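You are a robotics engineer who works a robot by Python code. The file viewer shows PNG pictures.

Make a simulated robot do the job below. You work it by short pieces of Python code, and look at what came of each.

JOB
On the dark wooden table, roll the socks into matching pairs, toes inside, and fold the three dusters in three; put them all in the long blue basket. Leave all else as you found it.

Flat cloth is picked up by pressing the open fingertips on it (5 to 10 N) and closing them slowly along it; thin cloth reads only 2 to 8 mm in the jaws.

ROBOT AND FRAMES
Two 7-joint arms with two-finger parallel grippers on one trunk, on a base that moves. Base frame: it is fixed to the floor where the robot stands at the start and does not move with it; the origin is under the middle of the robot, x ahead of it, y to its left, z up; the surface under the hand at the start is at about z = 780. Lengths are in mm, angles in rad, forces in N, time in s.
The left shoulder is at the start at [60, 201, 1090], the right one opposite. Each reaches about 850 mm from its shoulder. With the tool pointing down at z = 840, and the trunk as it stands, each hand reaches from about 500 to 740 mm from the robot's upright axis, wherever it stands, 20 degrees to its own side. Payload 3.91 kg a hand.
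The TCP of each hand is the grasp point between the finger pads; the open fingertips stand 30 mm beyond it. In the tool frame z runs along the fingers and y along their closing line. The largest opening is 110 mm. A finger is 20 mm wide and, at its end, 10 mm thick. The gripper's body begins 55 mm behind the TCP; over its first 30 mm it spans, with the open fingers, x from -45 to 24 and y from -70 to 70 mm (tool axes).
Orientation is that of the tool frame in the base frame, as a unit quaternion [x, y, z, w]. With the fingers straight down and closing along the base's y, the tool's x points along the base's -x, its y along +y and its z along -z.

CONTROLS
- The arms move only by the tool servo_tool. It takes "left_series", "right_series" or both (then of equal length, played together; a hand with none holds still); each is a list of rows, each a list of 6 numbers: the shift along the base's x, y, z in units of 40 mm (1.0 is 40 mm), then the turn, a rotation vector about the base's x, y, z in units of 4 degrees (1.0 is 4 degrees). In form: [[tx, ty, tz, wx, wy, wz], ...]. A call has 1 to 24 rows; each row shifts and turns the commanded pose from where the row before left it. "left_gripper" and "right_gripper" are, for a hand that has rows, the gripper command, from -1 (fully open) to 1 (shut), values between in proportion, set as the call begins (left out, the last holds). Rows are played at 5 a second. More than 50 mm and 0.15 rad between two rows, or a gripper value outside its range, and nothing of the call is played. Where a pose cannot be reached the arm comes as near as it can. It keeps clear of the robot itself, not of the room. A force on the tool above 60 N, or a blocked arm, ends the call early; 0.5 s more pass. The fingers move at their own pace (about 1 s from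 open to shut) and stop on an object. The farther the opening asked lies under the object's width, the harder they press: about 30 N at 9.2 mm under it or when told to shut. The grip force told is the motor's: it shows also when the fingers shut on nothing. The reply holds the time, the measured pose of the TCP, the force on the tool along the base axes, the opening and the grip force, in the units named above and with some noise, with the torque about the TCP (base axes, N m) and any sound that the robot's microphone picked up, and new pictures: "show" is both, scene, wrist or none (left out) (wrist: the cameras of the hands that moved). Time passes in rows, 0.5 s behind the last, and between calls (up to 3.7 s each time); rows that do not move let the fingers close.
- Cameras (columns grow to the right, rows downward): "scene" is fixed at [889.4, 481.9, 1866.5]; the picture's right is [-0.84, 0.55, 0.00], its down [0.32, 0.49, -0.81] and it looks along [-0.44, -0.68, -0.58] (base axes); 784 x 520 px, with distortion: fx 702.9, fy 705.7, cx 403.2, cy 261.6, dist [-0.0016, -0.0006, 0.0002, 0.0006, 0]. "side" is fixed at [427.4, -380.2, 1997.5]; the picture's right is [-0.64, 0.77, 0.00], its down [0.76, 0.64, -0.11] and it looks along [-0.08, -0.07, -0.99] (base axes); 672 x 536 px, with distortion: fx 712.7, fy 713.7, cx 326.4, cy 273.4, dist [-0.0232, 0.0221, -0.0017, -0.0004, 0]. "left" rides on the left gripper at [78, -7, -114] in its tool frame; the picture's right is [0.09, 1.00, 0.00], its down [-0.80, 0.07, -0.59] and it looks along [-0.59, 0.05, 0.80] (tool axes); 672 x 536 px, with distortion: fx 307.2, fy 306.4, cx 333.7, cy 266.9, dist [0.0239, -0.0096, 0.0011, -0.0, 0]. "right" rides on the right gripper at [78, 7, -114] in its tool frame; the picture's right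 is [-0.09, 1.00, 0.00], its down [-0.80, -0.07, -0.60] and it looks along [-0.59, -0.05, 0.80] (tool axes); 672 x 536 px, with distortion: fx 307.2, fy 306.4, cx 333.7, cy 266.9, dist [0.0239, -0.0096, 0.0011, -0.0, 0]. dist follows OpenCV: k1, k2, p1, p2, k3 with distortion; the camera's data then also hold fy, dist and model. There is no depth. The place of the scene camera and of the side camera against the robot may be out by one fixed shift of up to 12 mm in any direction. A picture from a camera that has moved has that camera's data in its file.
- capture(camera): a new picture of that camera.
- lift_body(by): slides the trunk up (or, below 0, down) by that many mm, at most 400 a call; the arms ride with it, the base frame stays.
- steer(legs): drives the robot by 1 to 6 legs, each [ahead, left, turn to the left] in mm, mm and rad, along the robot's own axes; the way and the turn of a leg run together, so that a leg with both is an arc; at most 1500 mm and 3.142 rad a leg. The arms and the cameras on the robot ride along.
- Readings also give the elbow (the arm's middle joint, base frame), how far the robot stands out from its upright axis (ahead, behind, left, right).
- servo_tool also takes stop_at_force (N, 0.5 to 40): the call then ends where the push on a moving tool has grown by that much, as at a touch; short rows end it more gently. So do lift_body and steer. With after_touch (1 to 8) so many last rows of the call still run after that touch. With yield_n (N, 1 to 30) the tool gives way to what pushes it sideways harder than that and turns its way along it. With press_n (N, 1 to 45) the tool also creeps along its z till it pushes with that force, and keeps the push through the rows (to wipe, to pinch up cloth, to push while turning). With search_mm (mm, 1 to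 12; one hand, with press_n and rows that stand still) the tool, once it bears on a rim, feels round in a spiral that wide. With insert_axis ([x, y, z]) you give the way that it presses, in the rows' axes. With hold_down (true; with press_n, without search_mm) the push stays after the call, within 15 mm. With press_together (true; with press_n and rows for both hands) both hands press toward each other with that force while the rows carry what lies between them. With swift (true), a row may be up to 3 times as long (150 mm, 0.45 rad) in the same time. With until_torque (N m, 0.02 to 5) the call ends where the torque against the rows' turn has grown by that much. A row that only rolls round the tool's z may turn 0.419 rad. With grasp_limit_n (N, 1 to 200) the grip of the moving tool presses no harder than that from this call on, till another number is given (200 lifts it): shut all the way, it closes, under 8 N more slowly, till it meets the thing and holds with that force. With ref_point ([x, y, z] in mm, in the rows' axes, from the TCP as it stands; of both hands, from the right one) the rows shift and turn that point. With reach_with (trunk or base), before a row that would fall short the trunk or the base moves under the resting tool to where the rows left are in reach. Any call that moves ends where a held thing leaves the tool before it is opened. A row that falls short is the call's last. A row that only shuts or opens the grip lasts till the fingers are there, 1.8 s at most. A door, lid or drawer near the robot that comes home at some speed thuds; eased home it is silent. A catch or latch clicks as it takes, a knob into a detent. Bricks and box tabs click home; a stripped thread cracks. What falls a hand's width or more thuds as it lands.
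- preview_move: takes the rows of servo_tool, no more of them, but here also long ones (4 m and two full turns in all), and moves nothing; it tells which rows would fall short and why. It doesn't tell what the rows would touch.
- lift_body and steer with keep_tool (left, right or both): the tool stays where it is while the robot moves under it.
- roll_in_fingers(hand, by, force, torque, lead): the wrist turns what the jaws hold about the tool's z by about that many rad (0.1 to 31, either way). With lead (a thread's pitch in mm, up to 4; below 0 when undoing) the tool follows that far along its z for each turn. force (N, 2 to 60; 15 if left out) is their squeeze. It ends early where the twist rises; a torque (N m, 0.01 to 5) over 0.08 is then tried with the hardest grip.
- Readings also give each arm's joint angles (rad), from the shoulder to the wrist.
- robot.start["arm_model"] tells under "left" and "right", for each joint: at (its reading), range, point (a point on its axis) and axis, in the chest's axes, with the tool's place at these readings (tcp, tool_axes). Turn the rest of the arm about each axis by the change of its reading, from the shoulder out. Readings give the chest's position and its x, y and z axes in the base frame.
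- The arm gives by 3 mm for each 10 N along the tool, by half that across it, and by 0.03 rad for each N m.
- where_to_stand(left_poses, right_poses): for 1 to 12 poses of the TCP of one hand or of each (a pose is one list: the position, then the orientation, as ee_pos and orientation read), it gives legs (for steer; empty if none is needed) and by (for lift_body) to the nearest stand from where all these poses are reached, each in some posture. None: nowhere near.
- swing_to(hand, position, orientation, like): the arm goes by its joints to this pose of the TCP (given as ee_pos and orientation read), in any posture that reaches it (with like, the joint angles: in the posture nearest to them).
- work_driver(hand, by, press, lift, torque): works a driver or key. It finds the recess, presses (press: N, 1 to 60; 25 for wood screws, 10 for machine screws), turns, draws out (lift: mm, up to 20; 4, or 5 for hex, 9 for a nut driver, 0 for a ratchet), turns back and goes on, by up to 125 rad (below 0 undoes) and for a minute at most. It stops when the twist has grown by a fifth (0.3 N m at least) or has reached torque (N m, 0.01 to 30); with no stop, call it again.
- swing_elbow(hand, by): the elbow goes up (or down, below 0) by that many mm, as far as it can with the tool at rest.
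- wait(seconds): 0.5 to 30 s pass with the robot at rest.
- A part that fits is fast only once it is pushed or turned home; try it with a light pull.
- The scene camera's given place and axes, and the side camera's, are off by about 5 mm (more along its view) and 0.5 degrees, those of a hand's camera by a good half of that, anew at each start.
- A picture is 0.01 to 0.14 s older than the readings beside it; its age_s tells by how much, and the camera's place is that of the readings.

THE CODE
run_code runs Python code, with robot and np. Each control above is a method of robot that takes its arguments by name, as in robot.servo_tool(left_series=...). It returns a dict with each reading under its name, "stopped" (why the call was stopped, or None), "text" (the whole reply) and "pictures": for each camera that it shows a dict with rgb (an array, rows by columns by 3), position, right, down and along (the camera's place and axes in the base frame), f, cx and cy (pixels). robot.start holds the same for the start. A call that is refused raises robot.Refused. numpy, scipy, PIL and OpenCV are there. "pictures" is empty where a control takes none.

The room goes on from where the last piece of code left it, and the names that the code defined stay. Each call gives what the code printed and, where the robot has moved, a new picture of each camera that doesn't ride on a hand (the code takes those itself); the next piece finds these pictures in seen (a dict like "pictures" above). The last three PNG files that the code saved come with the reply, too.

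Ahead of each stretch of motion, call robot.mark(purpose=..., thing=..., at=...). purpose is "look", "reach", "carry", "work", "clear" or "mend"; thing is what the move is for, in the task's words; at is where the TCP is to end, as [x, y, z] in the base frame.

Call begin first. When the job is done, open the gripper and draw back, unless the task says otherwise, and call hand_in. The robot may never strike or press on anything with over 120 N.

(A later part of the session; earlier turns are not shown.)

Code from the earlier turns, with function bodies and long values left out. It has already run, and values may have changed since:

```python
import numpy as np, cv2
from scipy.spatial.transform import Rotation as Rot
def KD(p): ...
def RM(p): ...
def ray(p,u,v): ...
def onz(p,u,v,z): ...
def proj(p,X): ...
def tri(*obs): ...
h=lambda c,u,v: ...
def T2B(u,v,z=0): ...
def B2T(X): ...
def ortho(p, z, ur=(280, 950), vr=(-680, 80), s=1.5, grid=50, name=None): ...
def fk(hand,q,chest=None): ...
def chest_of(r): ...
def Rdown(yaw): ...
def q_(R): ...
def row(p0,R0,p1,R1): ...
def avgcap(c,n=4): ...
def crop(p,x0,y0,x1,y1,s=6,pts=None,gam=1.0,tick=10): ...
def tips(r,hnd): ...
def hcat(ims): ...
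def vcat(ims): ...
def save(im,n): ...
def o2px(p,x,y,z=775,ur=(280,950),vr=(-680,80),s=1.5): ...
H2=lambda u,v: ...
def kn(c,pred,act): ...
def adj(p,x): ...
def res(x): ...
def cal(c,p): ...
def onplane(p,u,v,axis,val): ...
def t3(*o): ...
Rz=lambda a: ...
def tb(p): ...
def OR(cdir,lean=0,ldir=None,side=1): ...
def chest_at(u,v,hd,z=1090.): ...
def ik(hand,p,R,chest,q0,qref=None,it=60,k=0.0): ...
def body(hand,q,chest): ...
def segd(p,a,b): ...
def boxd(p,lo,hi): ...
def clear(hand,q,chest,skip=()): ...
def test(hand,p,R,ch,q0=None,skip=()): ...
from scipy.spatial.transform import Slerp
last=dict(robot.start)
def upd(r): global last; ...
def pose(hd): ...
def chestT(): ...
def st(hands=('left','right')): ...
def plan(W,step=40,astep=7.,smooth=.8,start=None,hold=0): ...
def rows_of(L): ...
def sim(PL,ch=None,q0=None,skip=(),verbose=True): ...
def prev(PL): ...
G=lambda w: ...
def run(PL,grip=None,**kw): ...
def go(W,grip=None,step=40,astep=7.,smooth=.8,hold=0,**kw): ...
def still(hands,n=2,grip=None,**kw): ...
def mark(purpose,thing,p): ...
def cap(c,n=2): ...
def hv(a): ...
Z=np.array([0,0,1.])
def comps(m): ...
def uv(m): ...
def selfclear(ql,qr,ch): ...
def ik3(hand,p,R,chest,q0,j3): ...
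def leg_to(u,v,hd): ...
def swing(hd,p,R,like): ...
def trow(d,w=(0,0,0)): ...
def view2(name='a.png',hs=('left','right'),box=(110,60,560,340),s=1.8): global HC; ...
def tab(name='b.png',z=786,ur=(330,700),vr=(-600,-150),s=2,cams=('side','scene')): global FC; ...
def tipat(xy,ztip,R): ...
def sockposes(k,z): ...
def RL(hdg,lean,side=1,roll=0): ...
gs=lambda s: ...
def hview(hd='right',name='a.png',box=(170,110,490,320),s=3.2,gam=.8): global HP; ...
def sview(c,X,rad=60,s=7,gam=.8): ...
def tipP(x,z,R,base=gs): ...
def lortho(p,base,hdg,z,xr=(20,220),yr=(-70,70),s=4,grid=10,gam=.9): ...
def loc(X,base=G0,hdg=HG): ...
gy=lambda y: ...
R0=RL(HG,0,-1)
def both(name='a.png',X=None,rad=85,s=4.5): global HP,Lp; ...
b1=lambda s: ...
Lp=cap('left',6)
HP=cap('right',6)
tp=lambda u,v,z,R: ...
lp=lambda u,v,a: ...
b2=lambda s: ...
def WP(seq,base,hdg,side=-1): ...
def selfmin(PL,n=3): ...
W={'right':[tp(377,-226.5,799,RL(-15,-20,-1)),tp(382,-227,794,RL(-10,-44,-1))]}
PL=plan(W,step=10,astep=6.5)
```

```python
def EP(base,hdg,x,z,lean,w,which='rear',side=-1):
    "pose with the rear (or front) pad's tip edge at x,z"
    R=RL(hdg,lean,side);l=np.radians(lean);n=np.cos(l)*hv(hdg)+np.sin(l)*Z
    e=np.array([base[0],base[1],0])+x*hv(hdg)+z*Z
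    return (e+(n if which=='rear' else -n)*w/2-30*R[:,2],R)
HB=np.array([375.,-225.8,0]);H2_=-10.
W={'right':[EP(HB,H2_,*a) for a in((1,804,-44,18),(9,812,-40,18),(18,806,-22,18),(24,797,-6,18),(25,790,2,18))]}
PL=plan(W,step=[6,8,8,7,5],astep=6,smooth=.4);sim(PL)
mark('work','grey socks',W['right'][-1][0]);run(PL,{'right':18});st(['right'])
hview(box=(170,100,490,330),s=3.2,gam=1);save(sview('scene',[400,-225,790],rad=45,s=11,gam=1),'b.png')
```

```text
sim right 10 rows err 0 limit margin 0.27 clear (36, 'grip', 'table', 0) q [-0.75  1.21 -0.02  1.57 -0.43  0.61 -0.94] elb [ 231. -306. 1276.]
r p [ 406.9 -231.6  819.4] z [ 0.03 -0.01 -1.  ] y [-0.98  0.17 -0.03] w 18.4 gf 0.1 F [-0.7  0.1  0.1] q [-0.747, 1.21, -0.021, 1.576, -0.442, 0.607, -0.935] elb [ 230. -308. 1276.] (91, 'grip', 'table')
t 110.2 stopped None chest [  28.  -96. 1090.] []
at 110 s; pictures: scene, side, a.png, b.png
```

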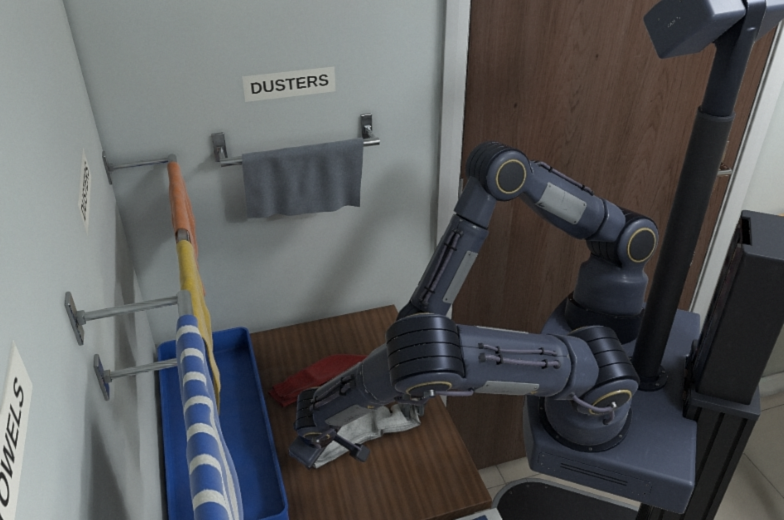

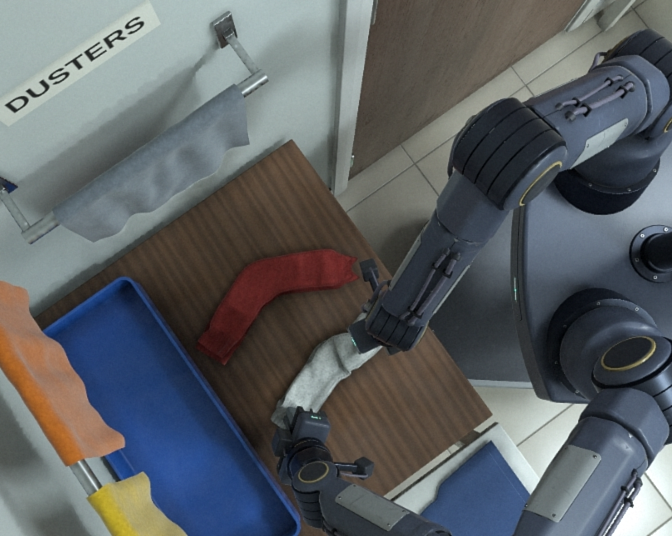

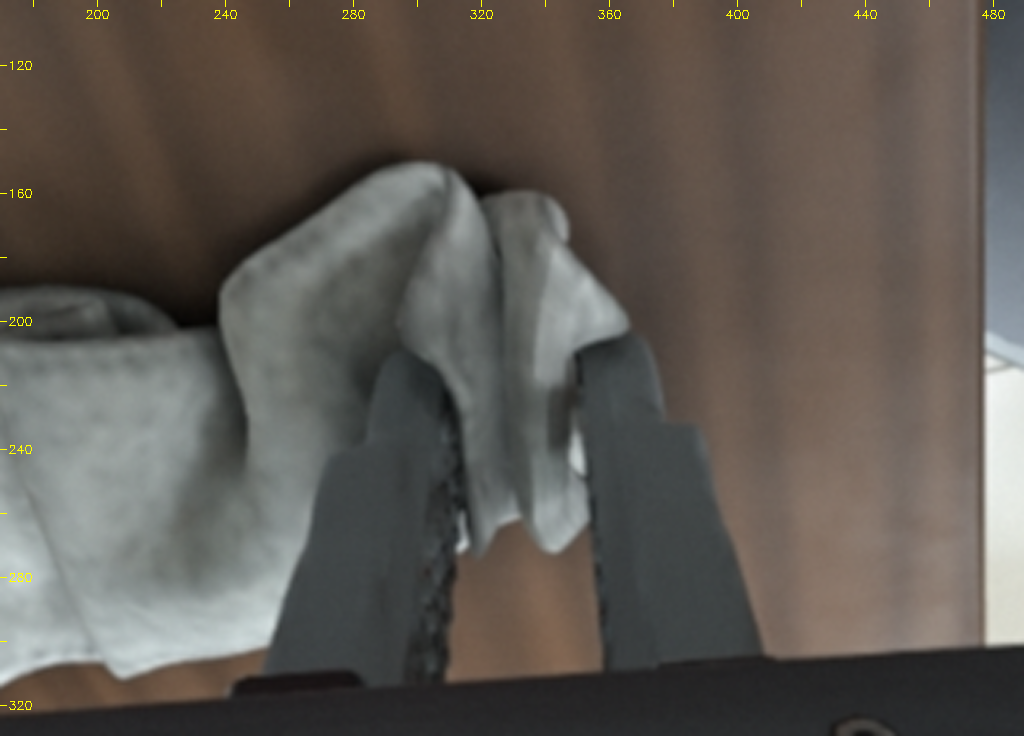

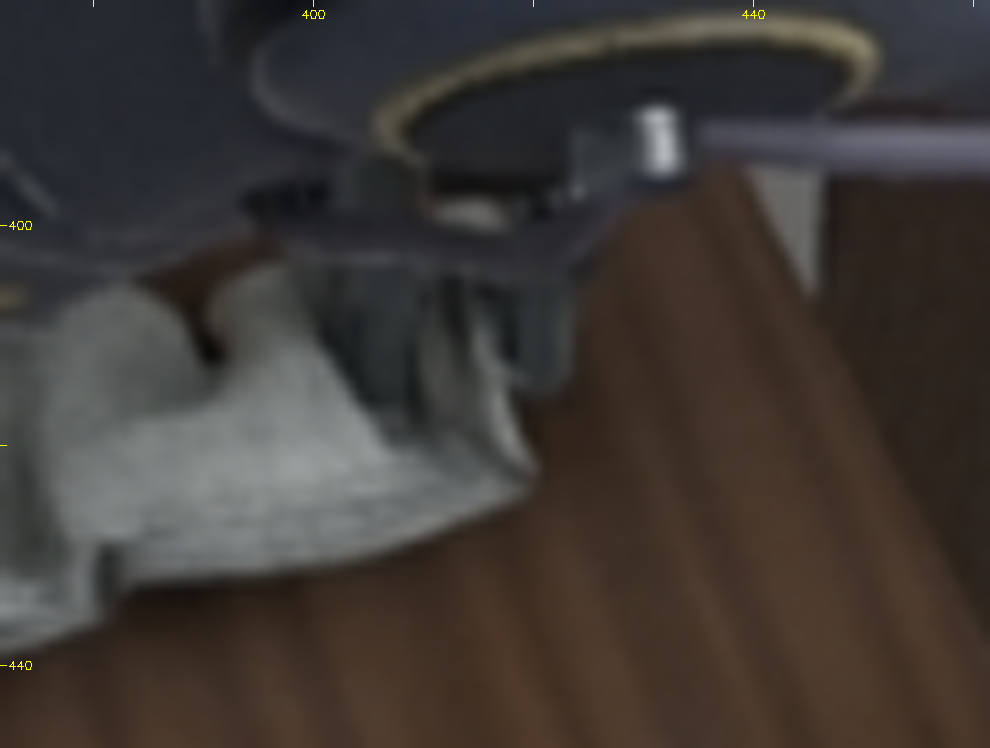

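```python
Rv=RL(-10,0,-1)
W={'right':[tp(398,-229,800,Rv),tp(376,-226,803,Rv),tp(388,-227,830,RL(-9,-8,-1)),tp(420,-231,842,RL(-8,-18,-1)),tp(448,-235,824,RL(-8,-26,-1)),tp(457,-236,802,RL(-8,-28,-1))]}
PL=plan(W,step=[12,12,15,15,14,12],smooth=.5);sim(PL);print(selfmin(PL))
if prev(PL):
    mark('work','grey socks',W['right'][-1][0]);still(['right'],2,{'right':0});st(['right'])
    if last['right_grip_width']>1.5:
        run(PL);st()
    view2(box=(0,0,520,340),s=1.5);save(sview('scene',[450,-225,790],rad=50,s=10,gam=1),'b.png')
```

```text
sim right 14 rows err 0 limit margin 0.38 clear (71, 'grip', 'table', 14) q [-0.63  1.65  0.12  0.58 -0.28  1.63 -1.27] elb [ 284. -304. 1132.]
(26, 'grip', 'grip')
preview: every row is in reach
r p [ 406.9 -230.9  819.7] z [ 0.03 -0.01 -1.  ] y [-0.98  0.17 -0.03] w 4.8 gf 29.7 F [-0.1  0.1  0.2] q [-0.749, 1.21, -0.019, 1.574, -0.442, 0.611, -0.935] elb [ 229. -307. 1276.] (91, 'grip', 'table')
t 111.2 stopped None chest [  27.  -95. 1090.] []
l p [ 612.5 -188.5  816.9] z [-0.04 -0.44 -0.9 ] y [ 0.77  0.55 -0.31] w 6.1 gf 0.1 F [-1.   1.7  8.3] q [0.611, 0.88, 0.269, 1.621, -0.145, 0.463, -0.607] elb [ 497.   62. 1241.] (30, 'grip', 'basket')
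r p [ 470.9 -237.7  828.9] z [-0.47  0.07 -0.88] y [-0.87  0.12  0.47] w 4.8 gf 29.9 F [0.3 0.1 0.4] q [-0.63, 1.644, 0.119, 0.586, -0.283, 1.627, -1.269] elb [ 283. -306. 1135.] (73, 'grip', 'table')
t 114.5 stopped None chest [  28.  -95. 1090.] []
at 115 s; pictures: scene, side, a.png, b.png
```

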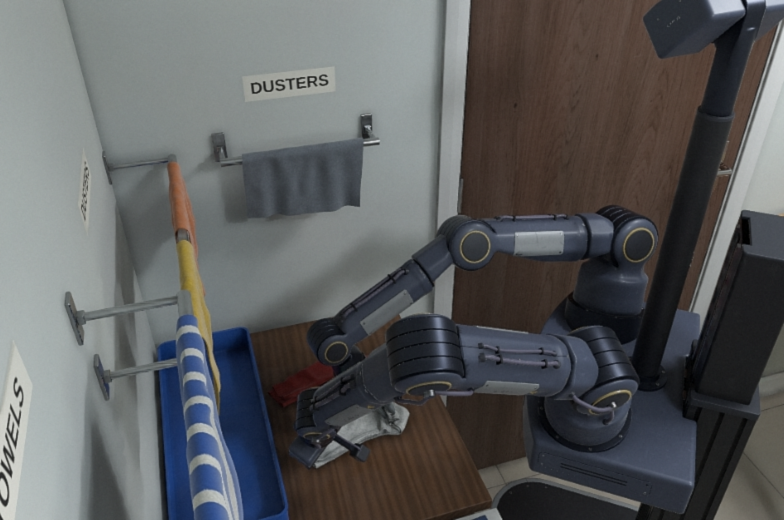

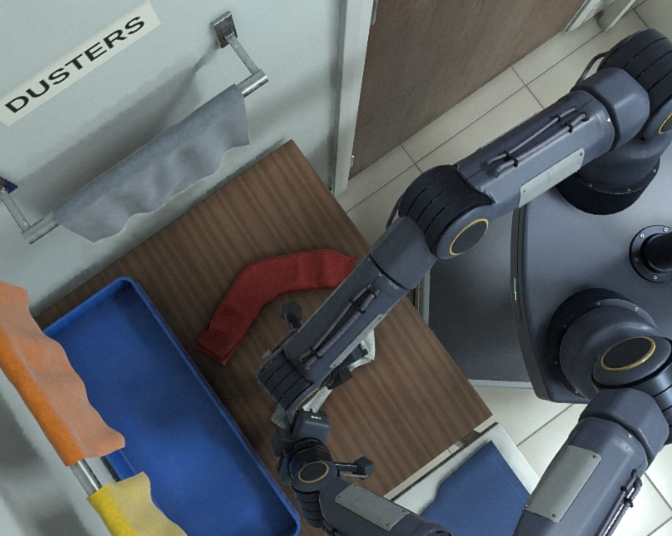

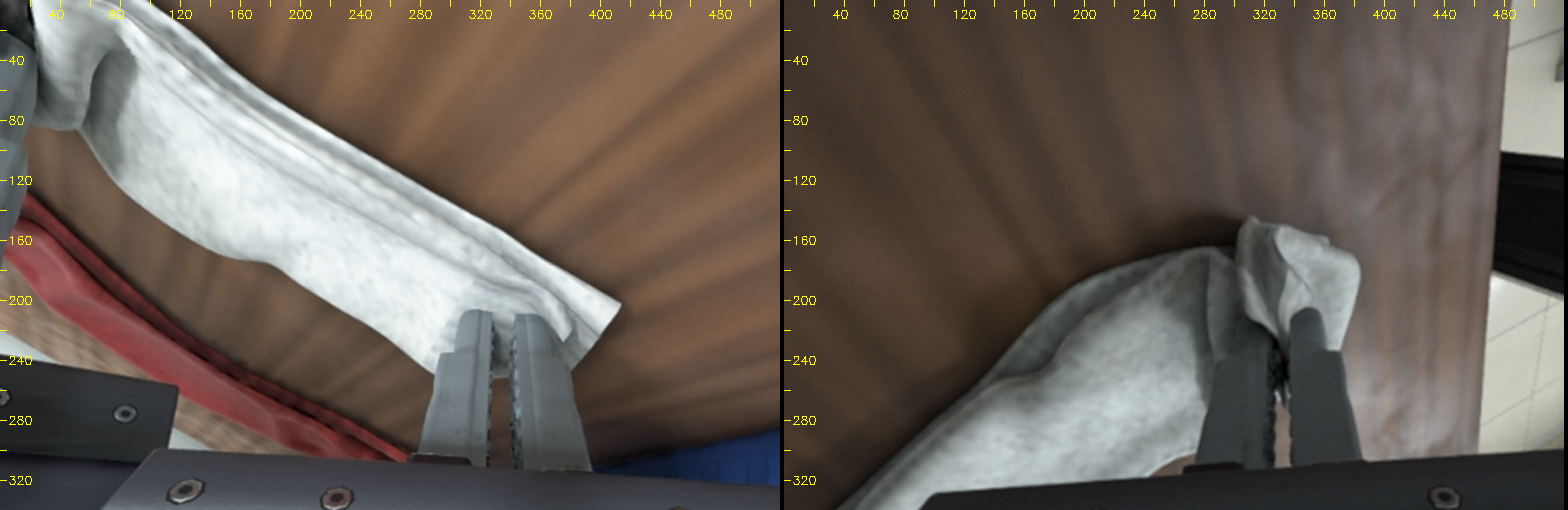

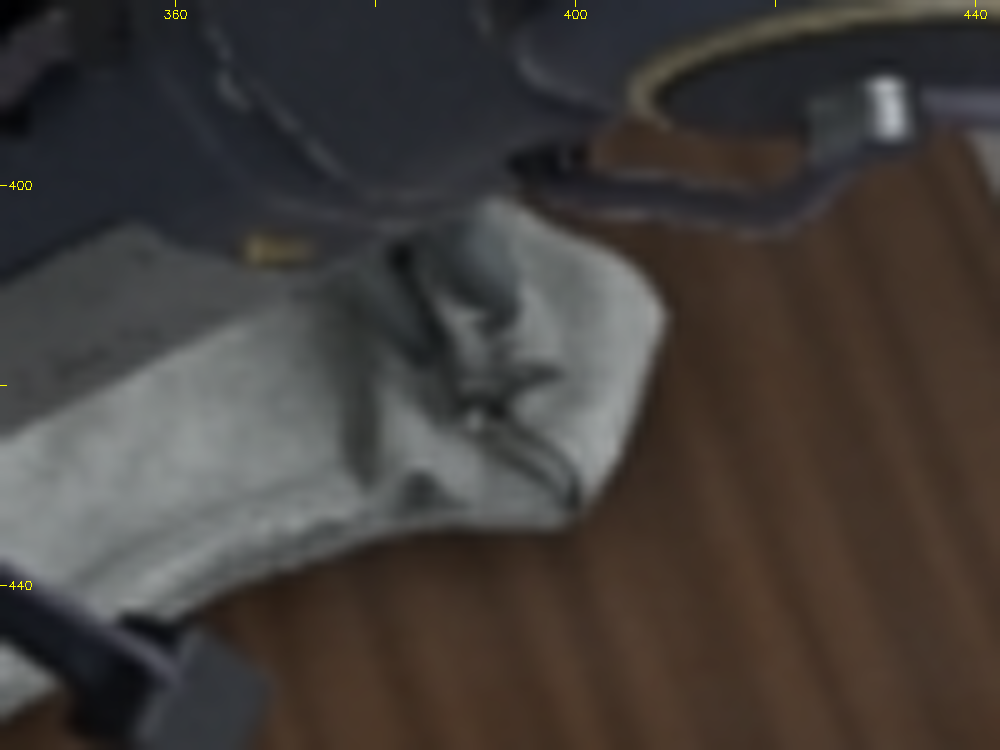

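```python
p,R=pose('right');Rv=RL(-8,0,-1)
W={'right':[(p+5*Z,None),(p-34*R[:,2]+5*Z,RL(-8,-22,-1)),tp(462,-237,845,Rv)]}
PL=plan(W,step=[3,12,16],smooth=.5);sim(PL);print(selfmin(PL))
mark('clear','grey socks',W['right'][-1][0]);run(PL,{'right':22});st(['right'])
hview(box=(170,80,490,310),s=3.2,gam=1.1);save(sview('scene',[450,-225,790],rad=45,s=11,gam=1),'b.png');Lp=cap('left',3);save(crop(Lp,0,0,240,180,4,gam=1.2),'c.png')
```

```text
sim right 9 rows err 0 limit margin 0.37 clear (72, 'grip', 'table', 0) q [-0.7   1.2   0.06  1.31 -0.4   0.9  -1.08] elb [ 232. -322. 1273.]
(26, 'grip', 'grip')
r p [ 462.5 -237.2  875.1] z [ 0. -0. -1.] y [-0.99  0.14 -0.  ] w 21.8 gf 0.1 F [ 0.3 -0.2  0. ] q [-0.716, 1.203, 0.037, 1.312, -0.377, 0.901, -1.091] elb [ 229. -319. 1274.] (149, 'grip', 'table')
t 116.7 stopped None chest [  28.  -95. 1089.] []
at 117 s; pictures: scene, side, a.png, b.png, c.png
```

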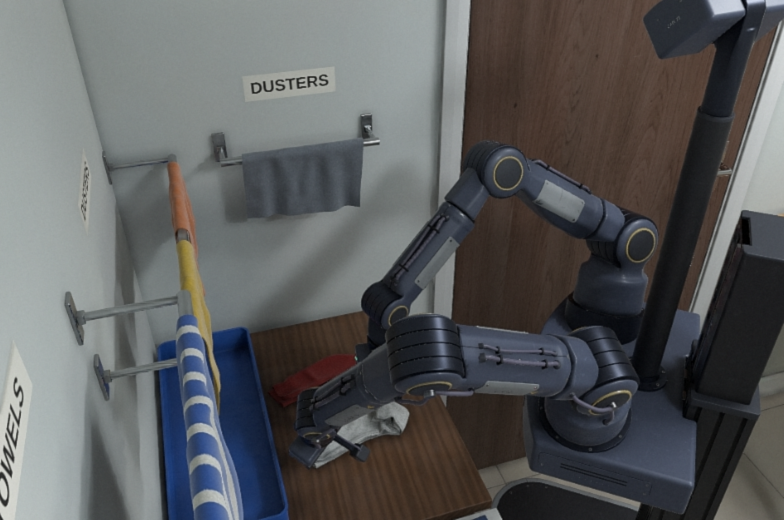

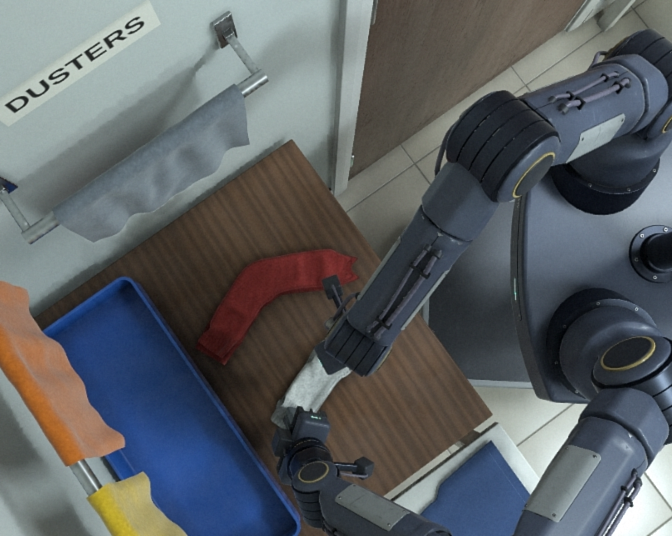

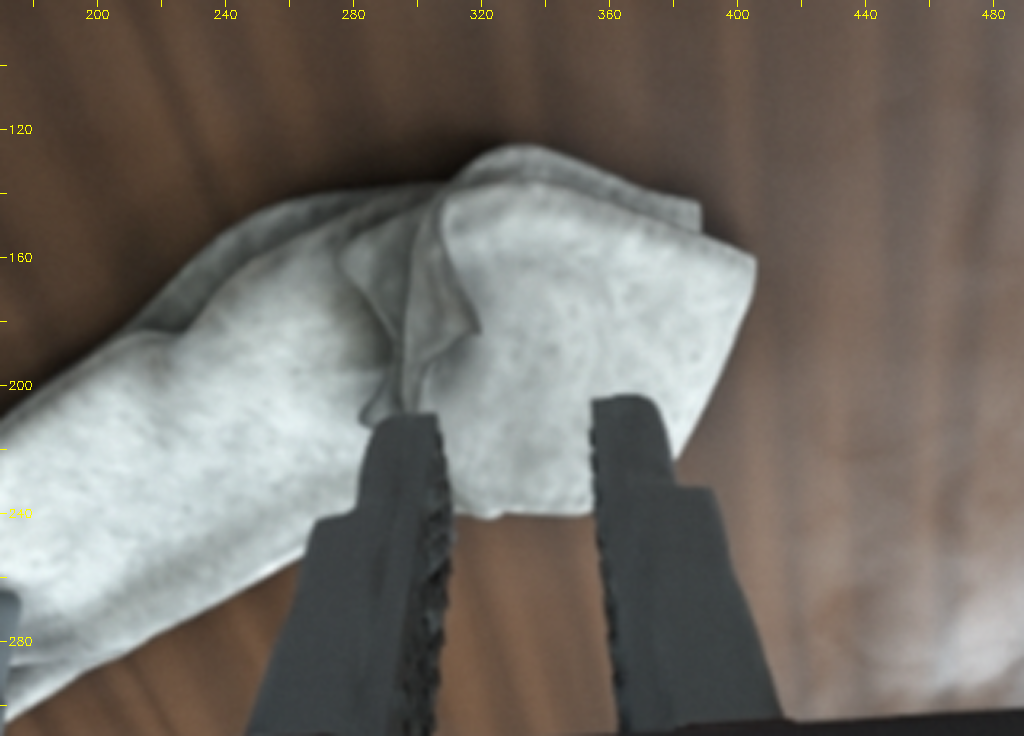

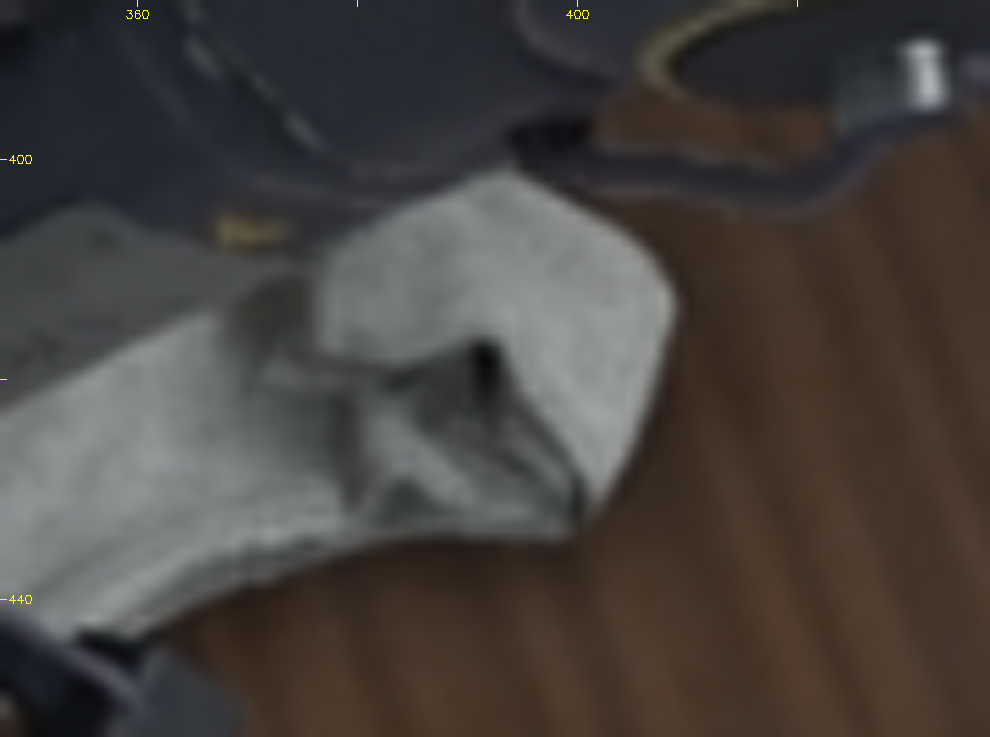

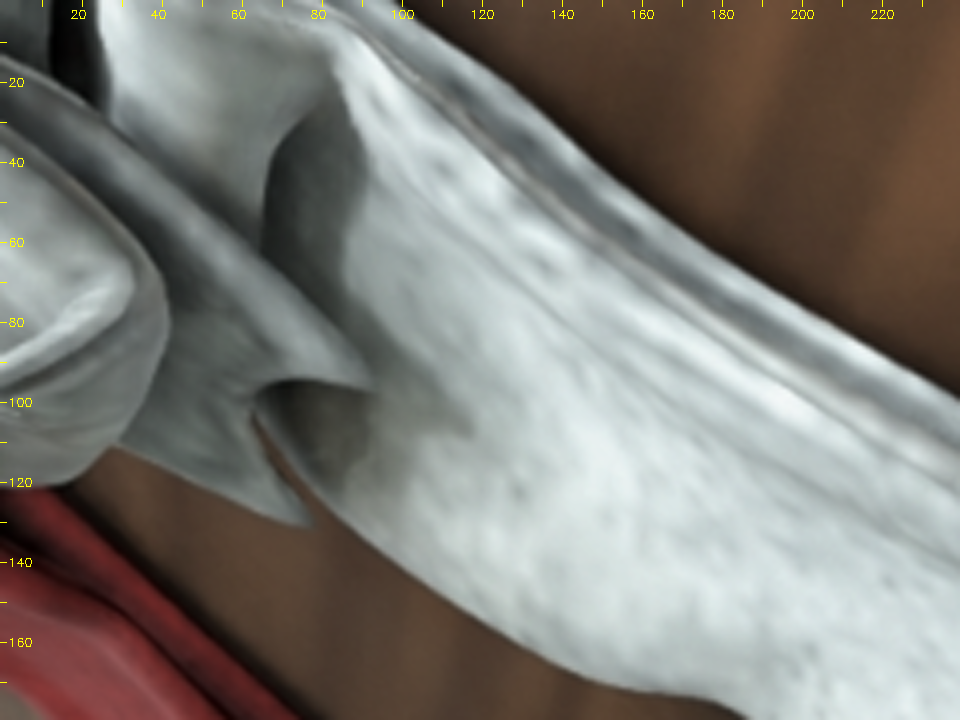

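```python
S=cap('scene',8);HP=cap('right',4);Lp=cap('left',4);FC={'side':cap('side',4)}
def T3(*o):
    X,e=tri(*o);return B2T(X).round(1),e
print('inner ear right',T3((HP,276,160),(Lp,78,131)))
print('inner ear left',T3((HP,283,211),(Lp,93,97)))
print('kink right top',T3((HP,335,137),(S,393.5,401)))
print('crease right',T3((HP,406,161),(S,409,413)))
print('kink left',T3((HP,332,240),(S,391.5,416.5)))
print('crease left',onplane(S,401,433,2,786))
BB=np.array([450.,-232,0])
save(hcat([lortho(HP,BB,0,790,(-50,110),(-60,70),4),lortho(HP,BB,0,812,(-50,110),(-60,70),4)]),'a.png')
save(lortho(FC['side'],BB,0,790,(-50,200),(-60,90),4),'b.png')
```

```text
inner ear right (array([ 489.6, -264.1,  801.7]), [0.8, 0.8])
inner ear left (array([ 496.1, -231.3,  801.8]), [1.0, 1.0])
kink right top (array([ 445.5, -266.8,  801. ]), [8.0, 8.0])
crease right (array([ 412.2, -239.7,  783.1]), [0.4, 0.4])
kink left (array([ 463.6, -211.6,  819.3]), [4.6, 4.6])
crease left [ 445.1 -192.6  786. ]
at 117 s; pictures: a.png, b.png
```

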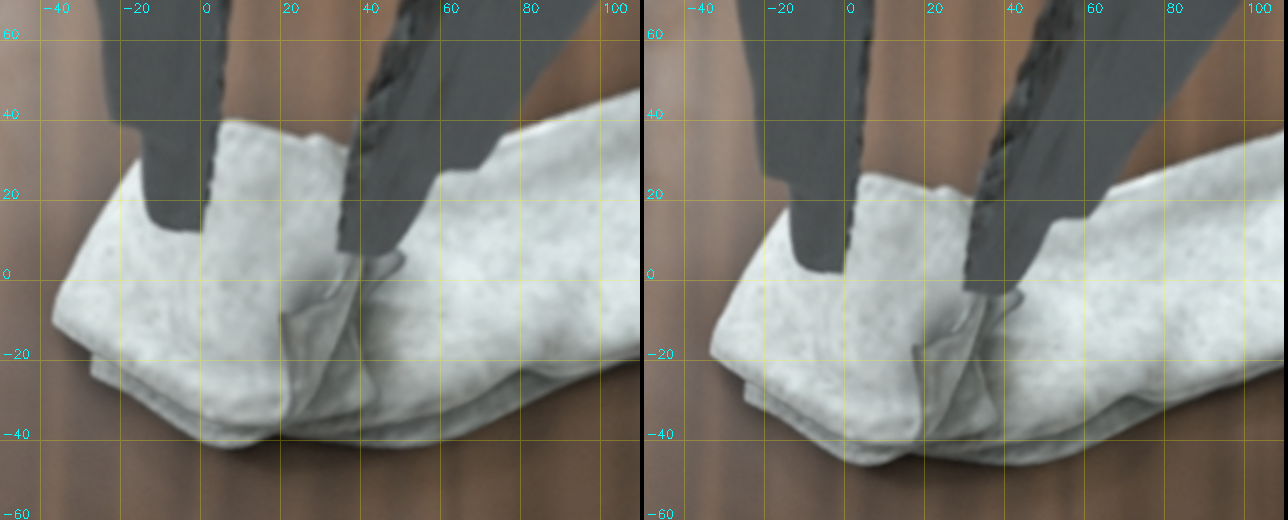

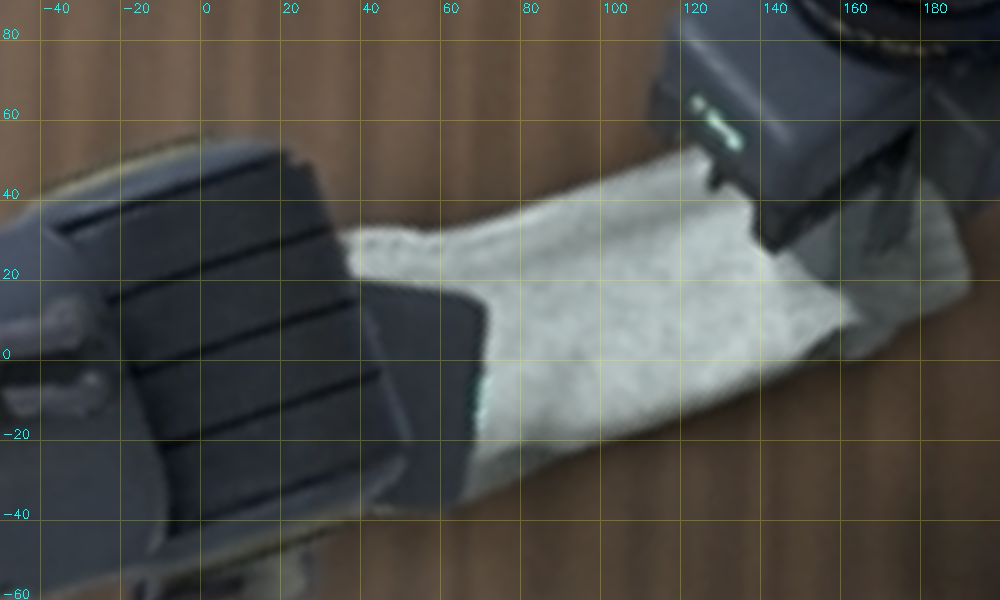

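```python
CB=np.array([455.,-233,0]);HC_=-18.
W={'right':[EP(CB,HC_,-38,818,6,72),EP(CB,HC_,-39,783.5,10,72)]}
PL=plan(W,step=[14,12],smooth=.6);sim(PL);print(selfmin(PL))
mark('reach','grey socks',W['right'][-1][0]);run(PL,{'right':72});st(['right']);A=cap('right',2)
mark('work','grey socks',EP(CB,HC_,-36,788,10,22)[0])
L=[pose('right')]+[EP(CB,HC_,x,z,10,w) for x,z,w in((-39,784.5,58),(-38,786.5,38),(-36,788,22),(-36,788,22))]
run({'right':L},{'right':22});st(['right']);HP=cap('right',3)
save(hcat([crop(A,200,110,460,310,3,gam=1.1,tick=20),crop(HP,200,110,460,310,3,gam=1.1,tick=20)]),'a.png');save(sview('scene',[440,-225,795],rad=45,s=11,gam=1),'b.png')
```

```text
sim right 6 rows err 0 limit margin 0.81 clear (83, 'grip', 'table', 6) q [-0.84  1.25 -0.12  1.51 -0.42  0.51 -0.78] elb [ 234. -275. 1271.]
(61, 'grip', 'grip')
r p [ 446.6 -230.3  819.1] z [ 0.16 -0.05 -0.99] y [-0.94  0.31 -0.17] w 71.6 gf 0.0 F [ 0.2 -0.3 -0.2] q [-0.84, 1.25, -0.122, 1.51, -0.421, 0.513, -0.775] elb [ 233. -277. 1271.] (84, 'grip', 'table')
t 119.2 stopped None chest [  28.  -95. 1089.] []
r p [ 425.3 -223.6  819.8] z [ 0.17 -0.06 -0.98] y [-0.93  0.31 -0.18] w 22.4 gf 0.8 F [ 0.5 -0.1  0.5] q [-0.885, 1.222, -0.147, 1.602, -0.426, 0.452, -0.728] elb [ 224. -265. 1282.] (84, 'grip', 'table')
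t 120.7 stopped None chest [  28.  -95. 1089.] []
at 122 s; pictures: scene, side, a.png, b.png
```

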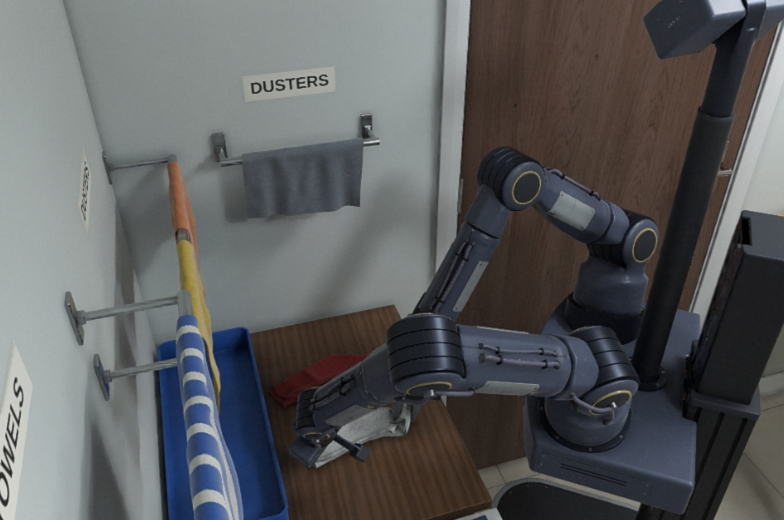

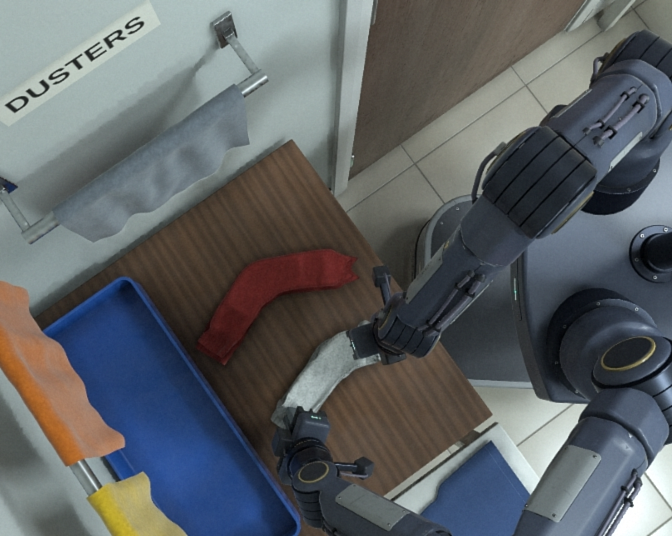

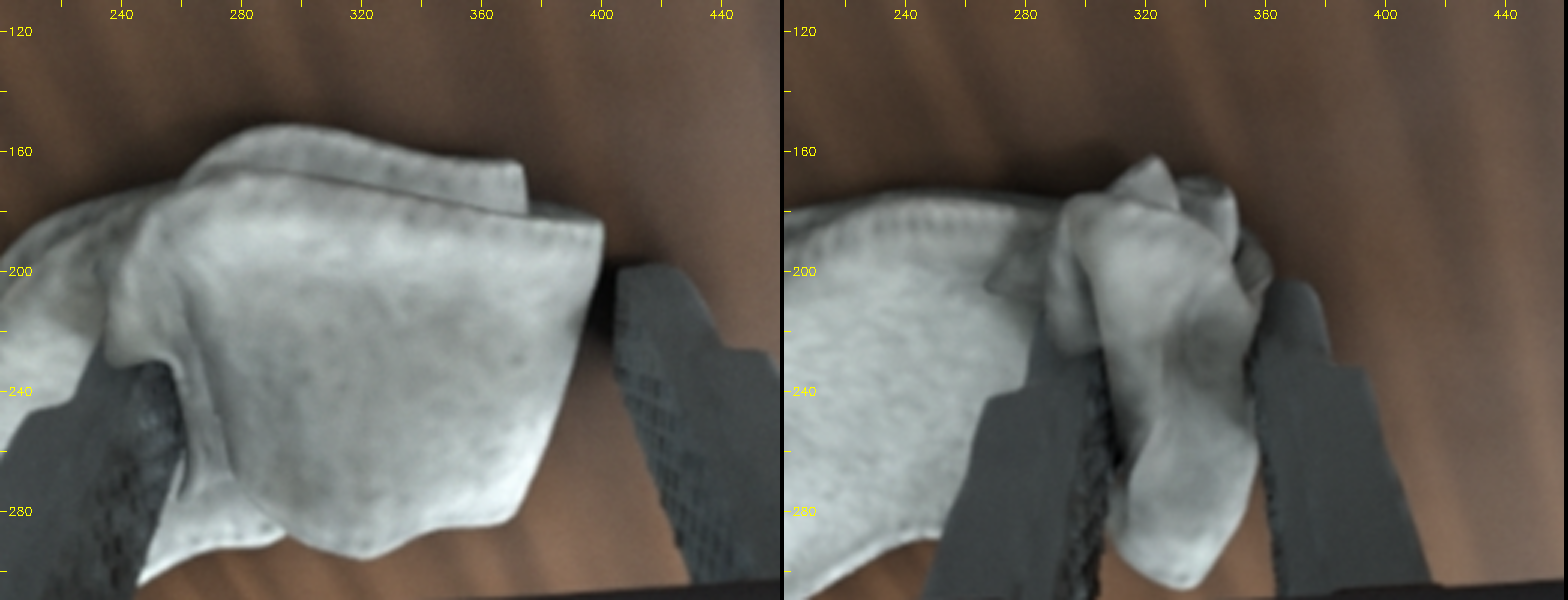

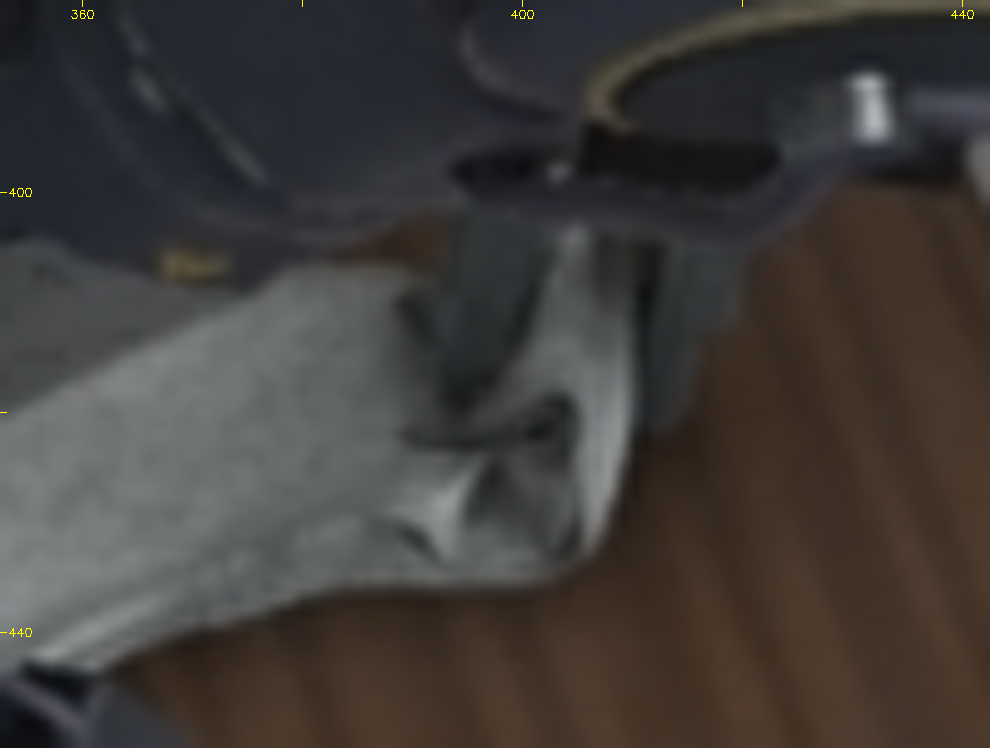

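```python
def lowest(p,R,w,rr=3.):
    c=np.array([p+R@[x*(10-rr),sg*(w/2+t),30-rr] for x in(-1,1) for sg in(-1,1) for t in(1,10-rr)]);i=c[:,2].argmin();return c[i]-rr*Z
pl,Rl=pose('left');cp=lowest(pl,Rl,6);print('pin',cp.round(1))
def pinpose(xy,R,z):
    c=lowest(np.zeros(3),R,6);return (np.array([xy[0],xy[1],z])-c,R)
Rl2=RL(30,-20,1,34)
lw=[pinpose((cp[0]-du,cp[1]-du*.2),Slerp([0,1],Rot.from_matrix([Rl,Rl2]))(t).as_matrix(),cp[2]+.3) for du,t in((4,.25),(10,.5),(16,.8),(20,1))]
rw=[tp(430,-224,806,RL(-15,4,-1)),tp(440,-227,824,RL(-10,-8,-1)),tp(456,-230,820,RL(-5,-20,-1)),tp(464,-231,803,RL(-3,-28,-1))]
PL=plan({'left':lw,'right':rw},step=11,astep=5.5,smooth=.5);sim(PL);print(selfmin(PL));prev(PL)
```

```text
pin [ 614.7 -190.   784.4]
sim left 10 rows err 0 limit margin 0.87 clear (29, 'grip', 'basket', 0) q [ 0.91  0.93  0.54  1.78 -0.13  0.24 -0.85] elb [ 497.  136. 1204.]
sim right 10 rows err 0 limit margin 0.31 clear (72, 'grip', 'table', 10) q [-0.66  1.7   0.12  0.47 -0.31  1.7  -1.35] elb [ 286. -290. 1118.]
(13, 'grip', 'grip')
preview: every row is in reach
at 126 s; pictures: scene, side
```

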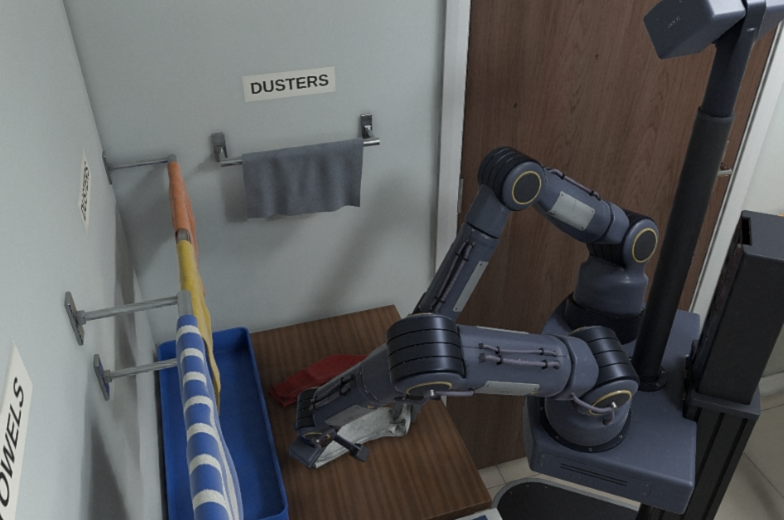

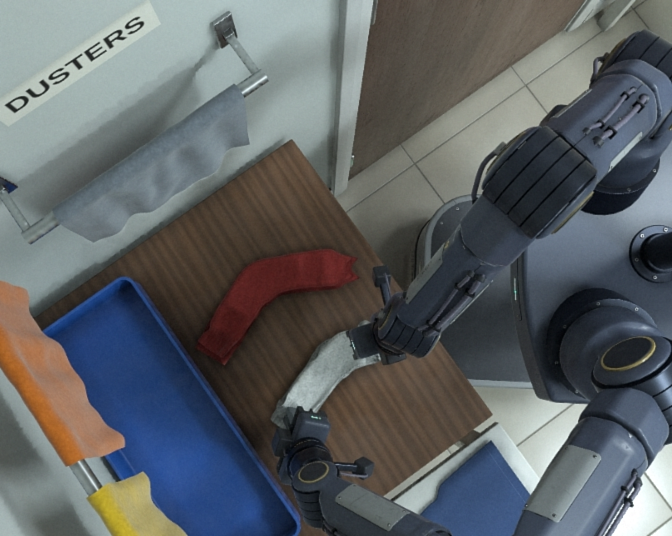

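```python
mark('work','grey socks',rw[-1][0]);still(['right'],3,{'right':0});st(['right'])
PL=plan({'left':lw,'right':rw},step=11,astep=5.5,smooth=.5);run(PL);st()
hview(box=(170,100,490,330),s=3.2,gam=1.1);save(sview('scene',[460,-225,795],rad=45,s=11,gam=1),'b.png');Lp=cap('left',3);save(crop(Lp,0,0,440,300,2.4,gam=1.2),'c.png')
```

```text
r p [ 425.2 -223.1  819.6] z [ 0.17 -0.06 -0.98] y [-0.94  0.31 -0.18] w 8.5 gf 18.2 F [ 0.5 -0.3  1.3] q [-0.885, 1.222, -0.145, 1.599, -0.426, 0.456, -0.73] elb [ 225. -265. 1282.] (84, 'grip', 'table')
t 127.3 stopped None chest [  27.  -95. 1089.] []
l p [ 591.1 -186.1  815.7] z [ 0.04 -0.63 -0.77] y [ 0.81  0.47 -0.34] w 6.3 gf 0.1 F [1.7 0.6 7.6] q [0.927, 0.934, 0.553, 1.785, -0.136, 0.243, -0.859] elb [ 495.  138. 1203.] (46, 'grip', 'basket')
r p [ 478.9 -232.3  829.3] z [-0.47  0.03 -0.88] y [-0.88  0.04  0.47] w 8.3 gf 17.6 F [0.  0.2 0. ] q [-0.656, 1.702, 0.122, 0.471, -0.305, 1.696, -1.349] elb [ 284. -292. 1118.] (72, 'grip', 'table')
t 129.9 stopped None chest [  28.  -95. 1089.] []
at 130 s; pictures: scene, side, a.png, b.png, c.png
```

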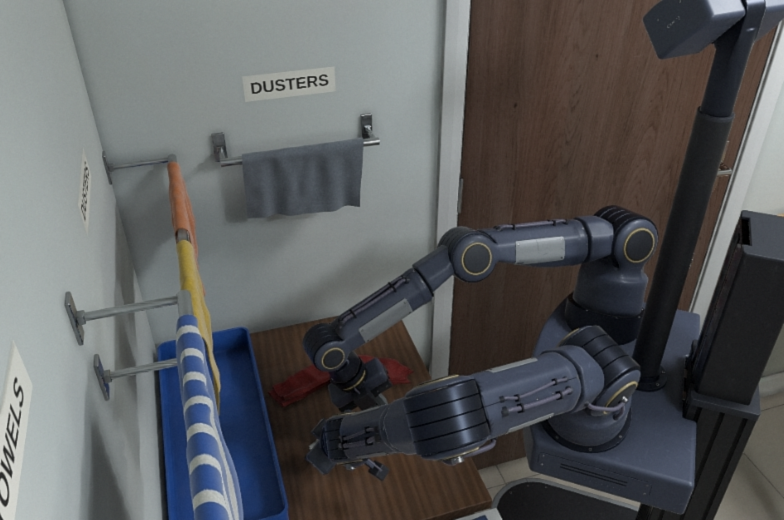

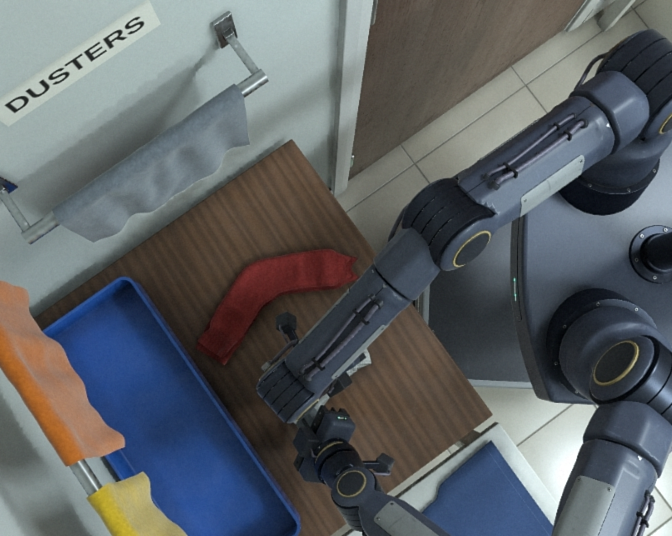

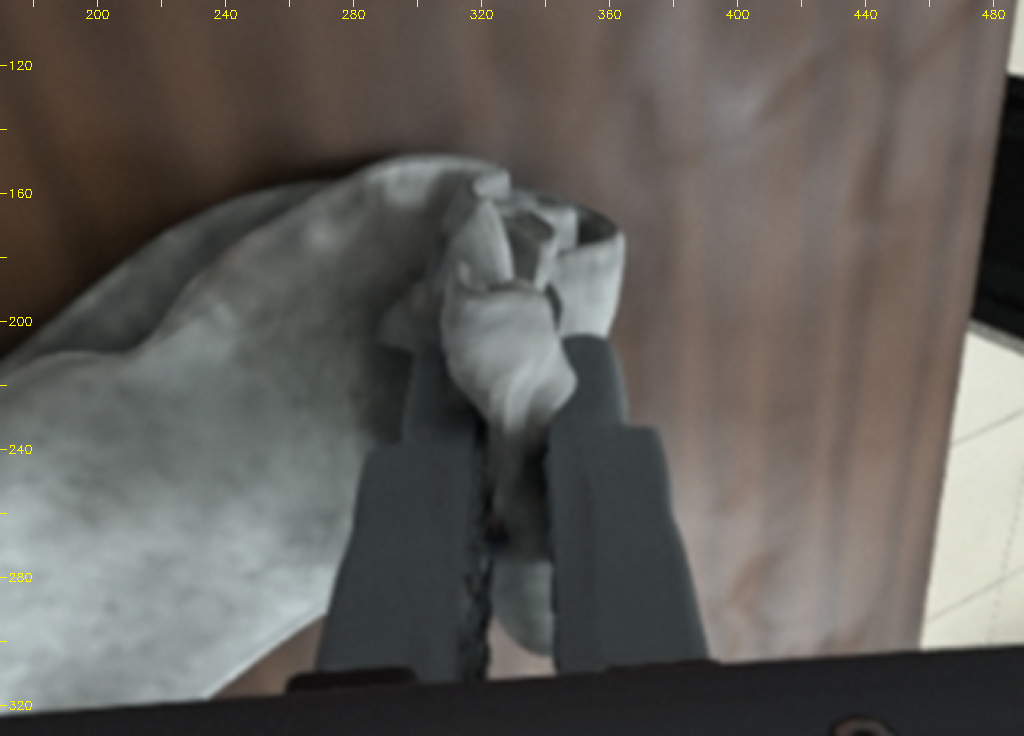

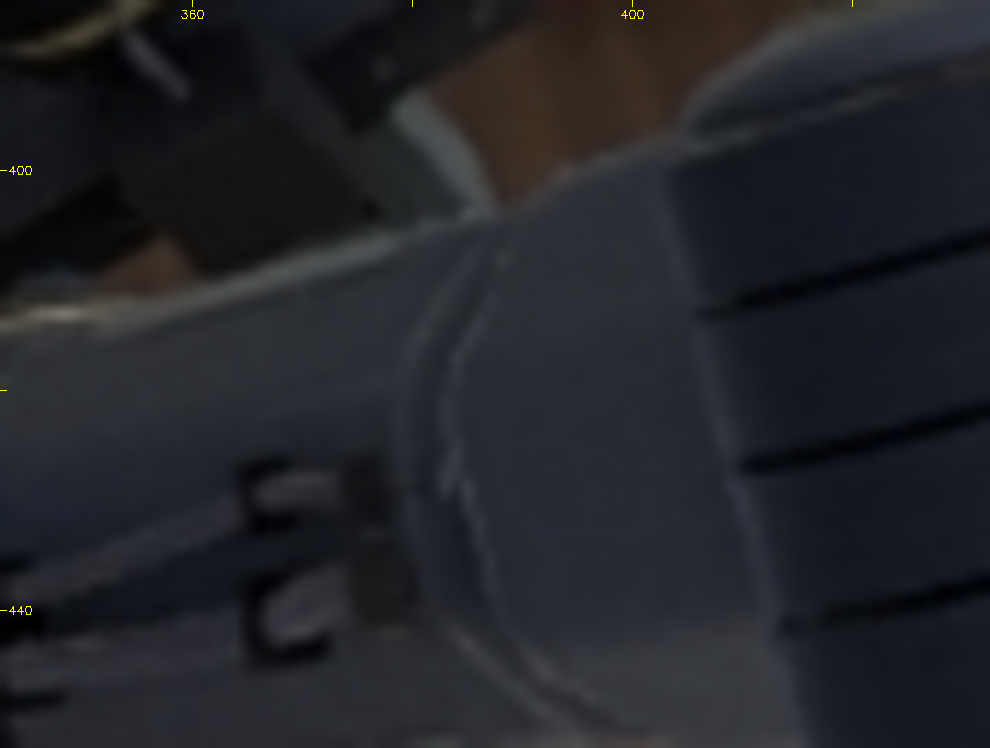

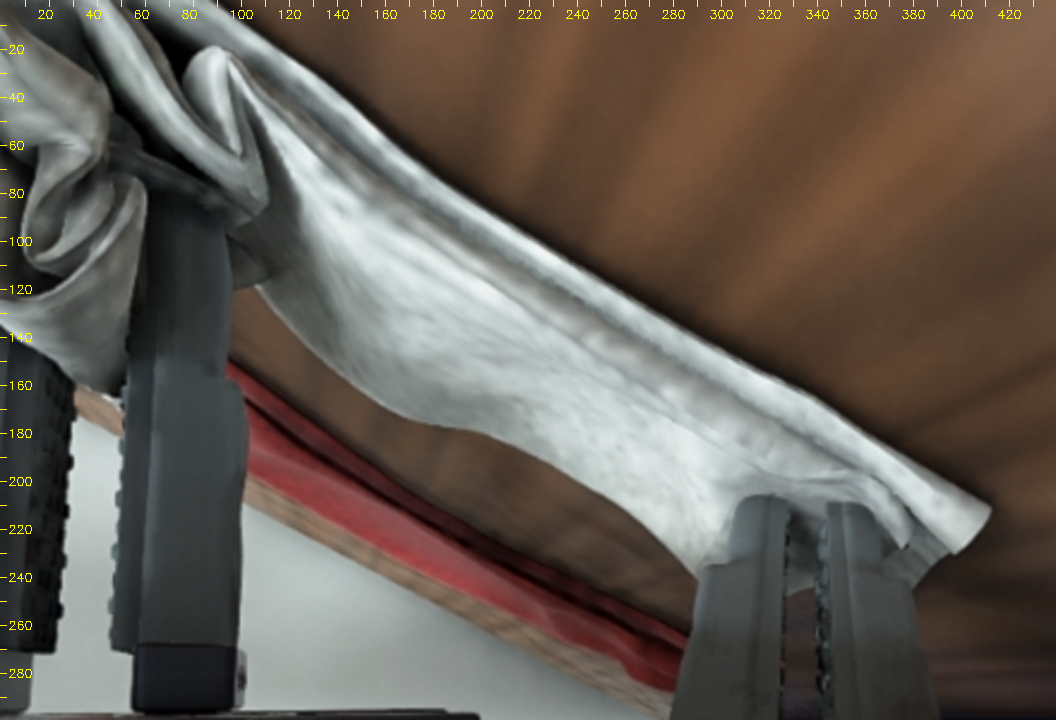

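```python
p,R=pose('right');Rv=RL(-3,0,-1)
W={'right':[(p+4*Z-2*hv(-3),None),(p-20*R[:,2]+5*Z,RL(-3,-24,-1)),(p-42*R[:,2]+2*Z+2*hv(-3),RL(-3,-14,-1)),tp(468,-232,855,Rv)]}
PL=plan(W,step=[3,12,14,16],smooth=.5);sim(PL);print(selfmin(PL))
if prev(PL):
    mark('clear','grey socks',W['right'][-1][0]);run(PL,{'right':26});st(['right'])
    hview(box=(170,80,490,310),s=3.2,gam=1.1);Lp=cap('left',3);save(crop(Lp,0,0,440,300,2.4,gam=1.2),'c.png')
```

```text
sim right 9 rows err 0 limit margin 0.31 clear (72, 'grip', 'table', 0) q [-0.7   1.2   0.08  1.28 -0.41  0.94 -1.16] elb [ 232. -321. 1274.]
(16, 'grip', 'grip')
preview: every row is in reach
r p [ 468.5 -231.8  885.4] z [-0. -0. -1.] y [-1.    0.06  0.  ] w 26.4 gf 0.1 F [ 0.1 -0.2  0.2] q [-0.707, 1.204, 0.077, 1.276, -0.41, 0.951, -1.152] elb [ 230. -321. 1273.] (159, 'grip', 'table')
t 132.2 stopped None chest [  28.  -95. 1089.] []
at 133 s; pictures: scene, side, a.png, c.png
```

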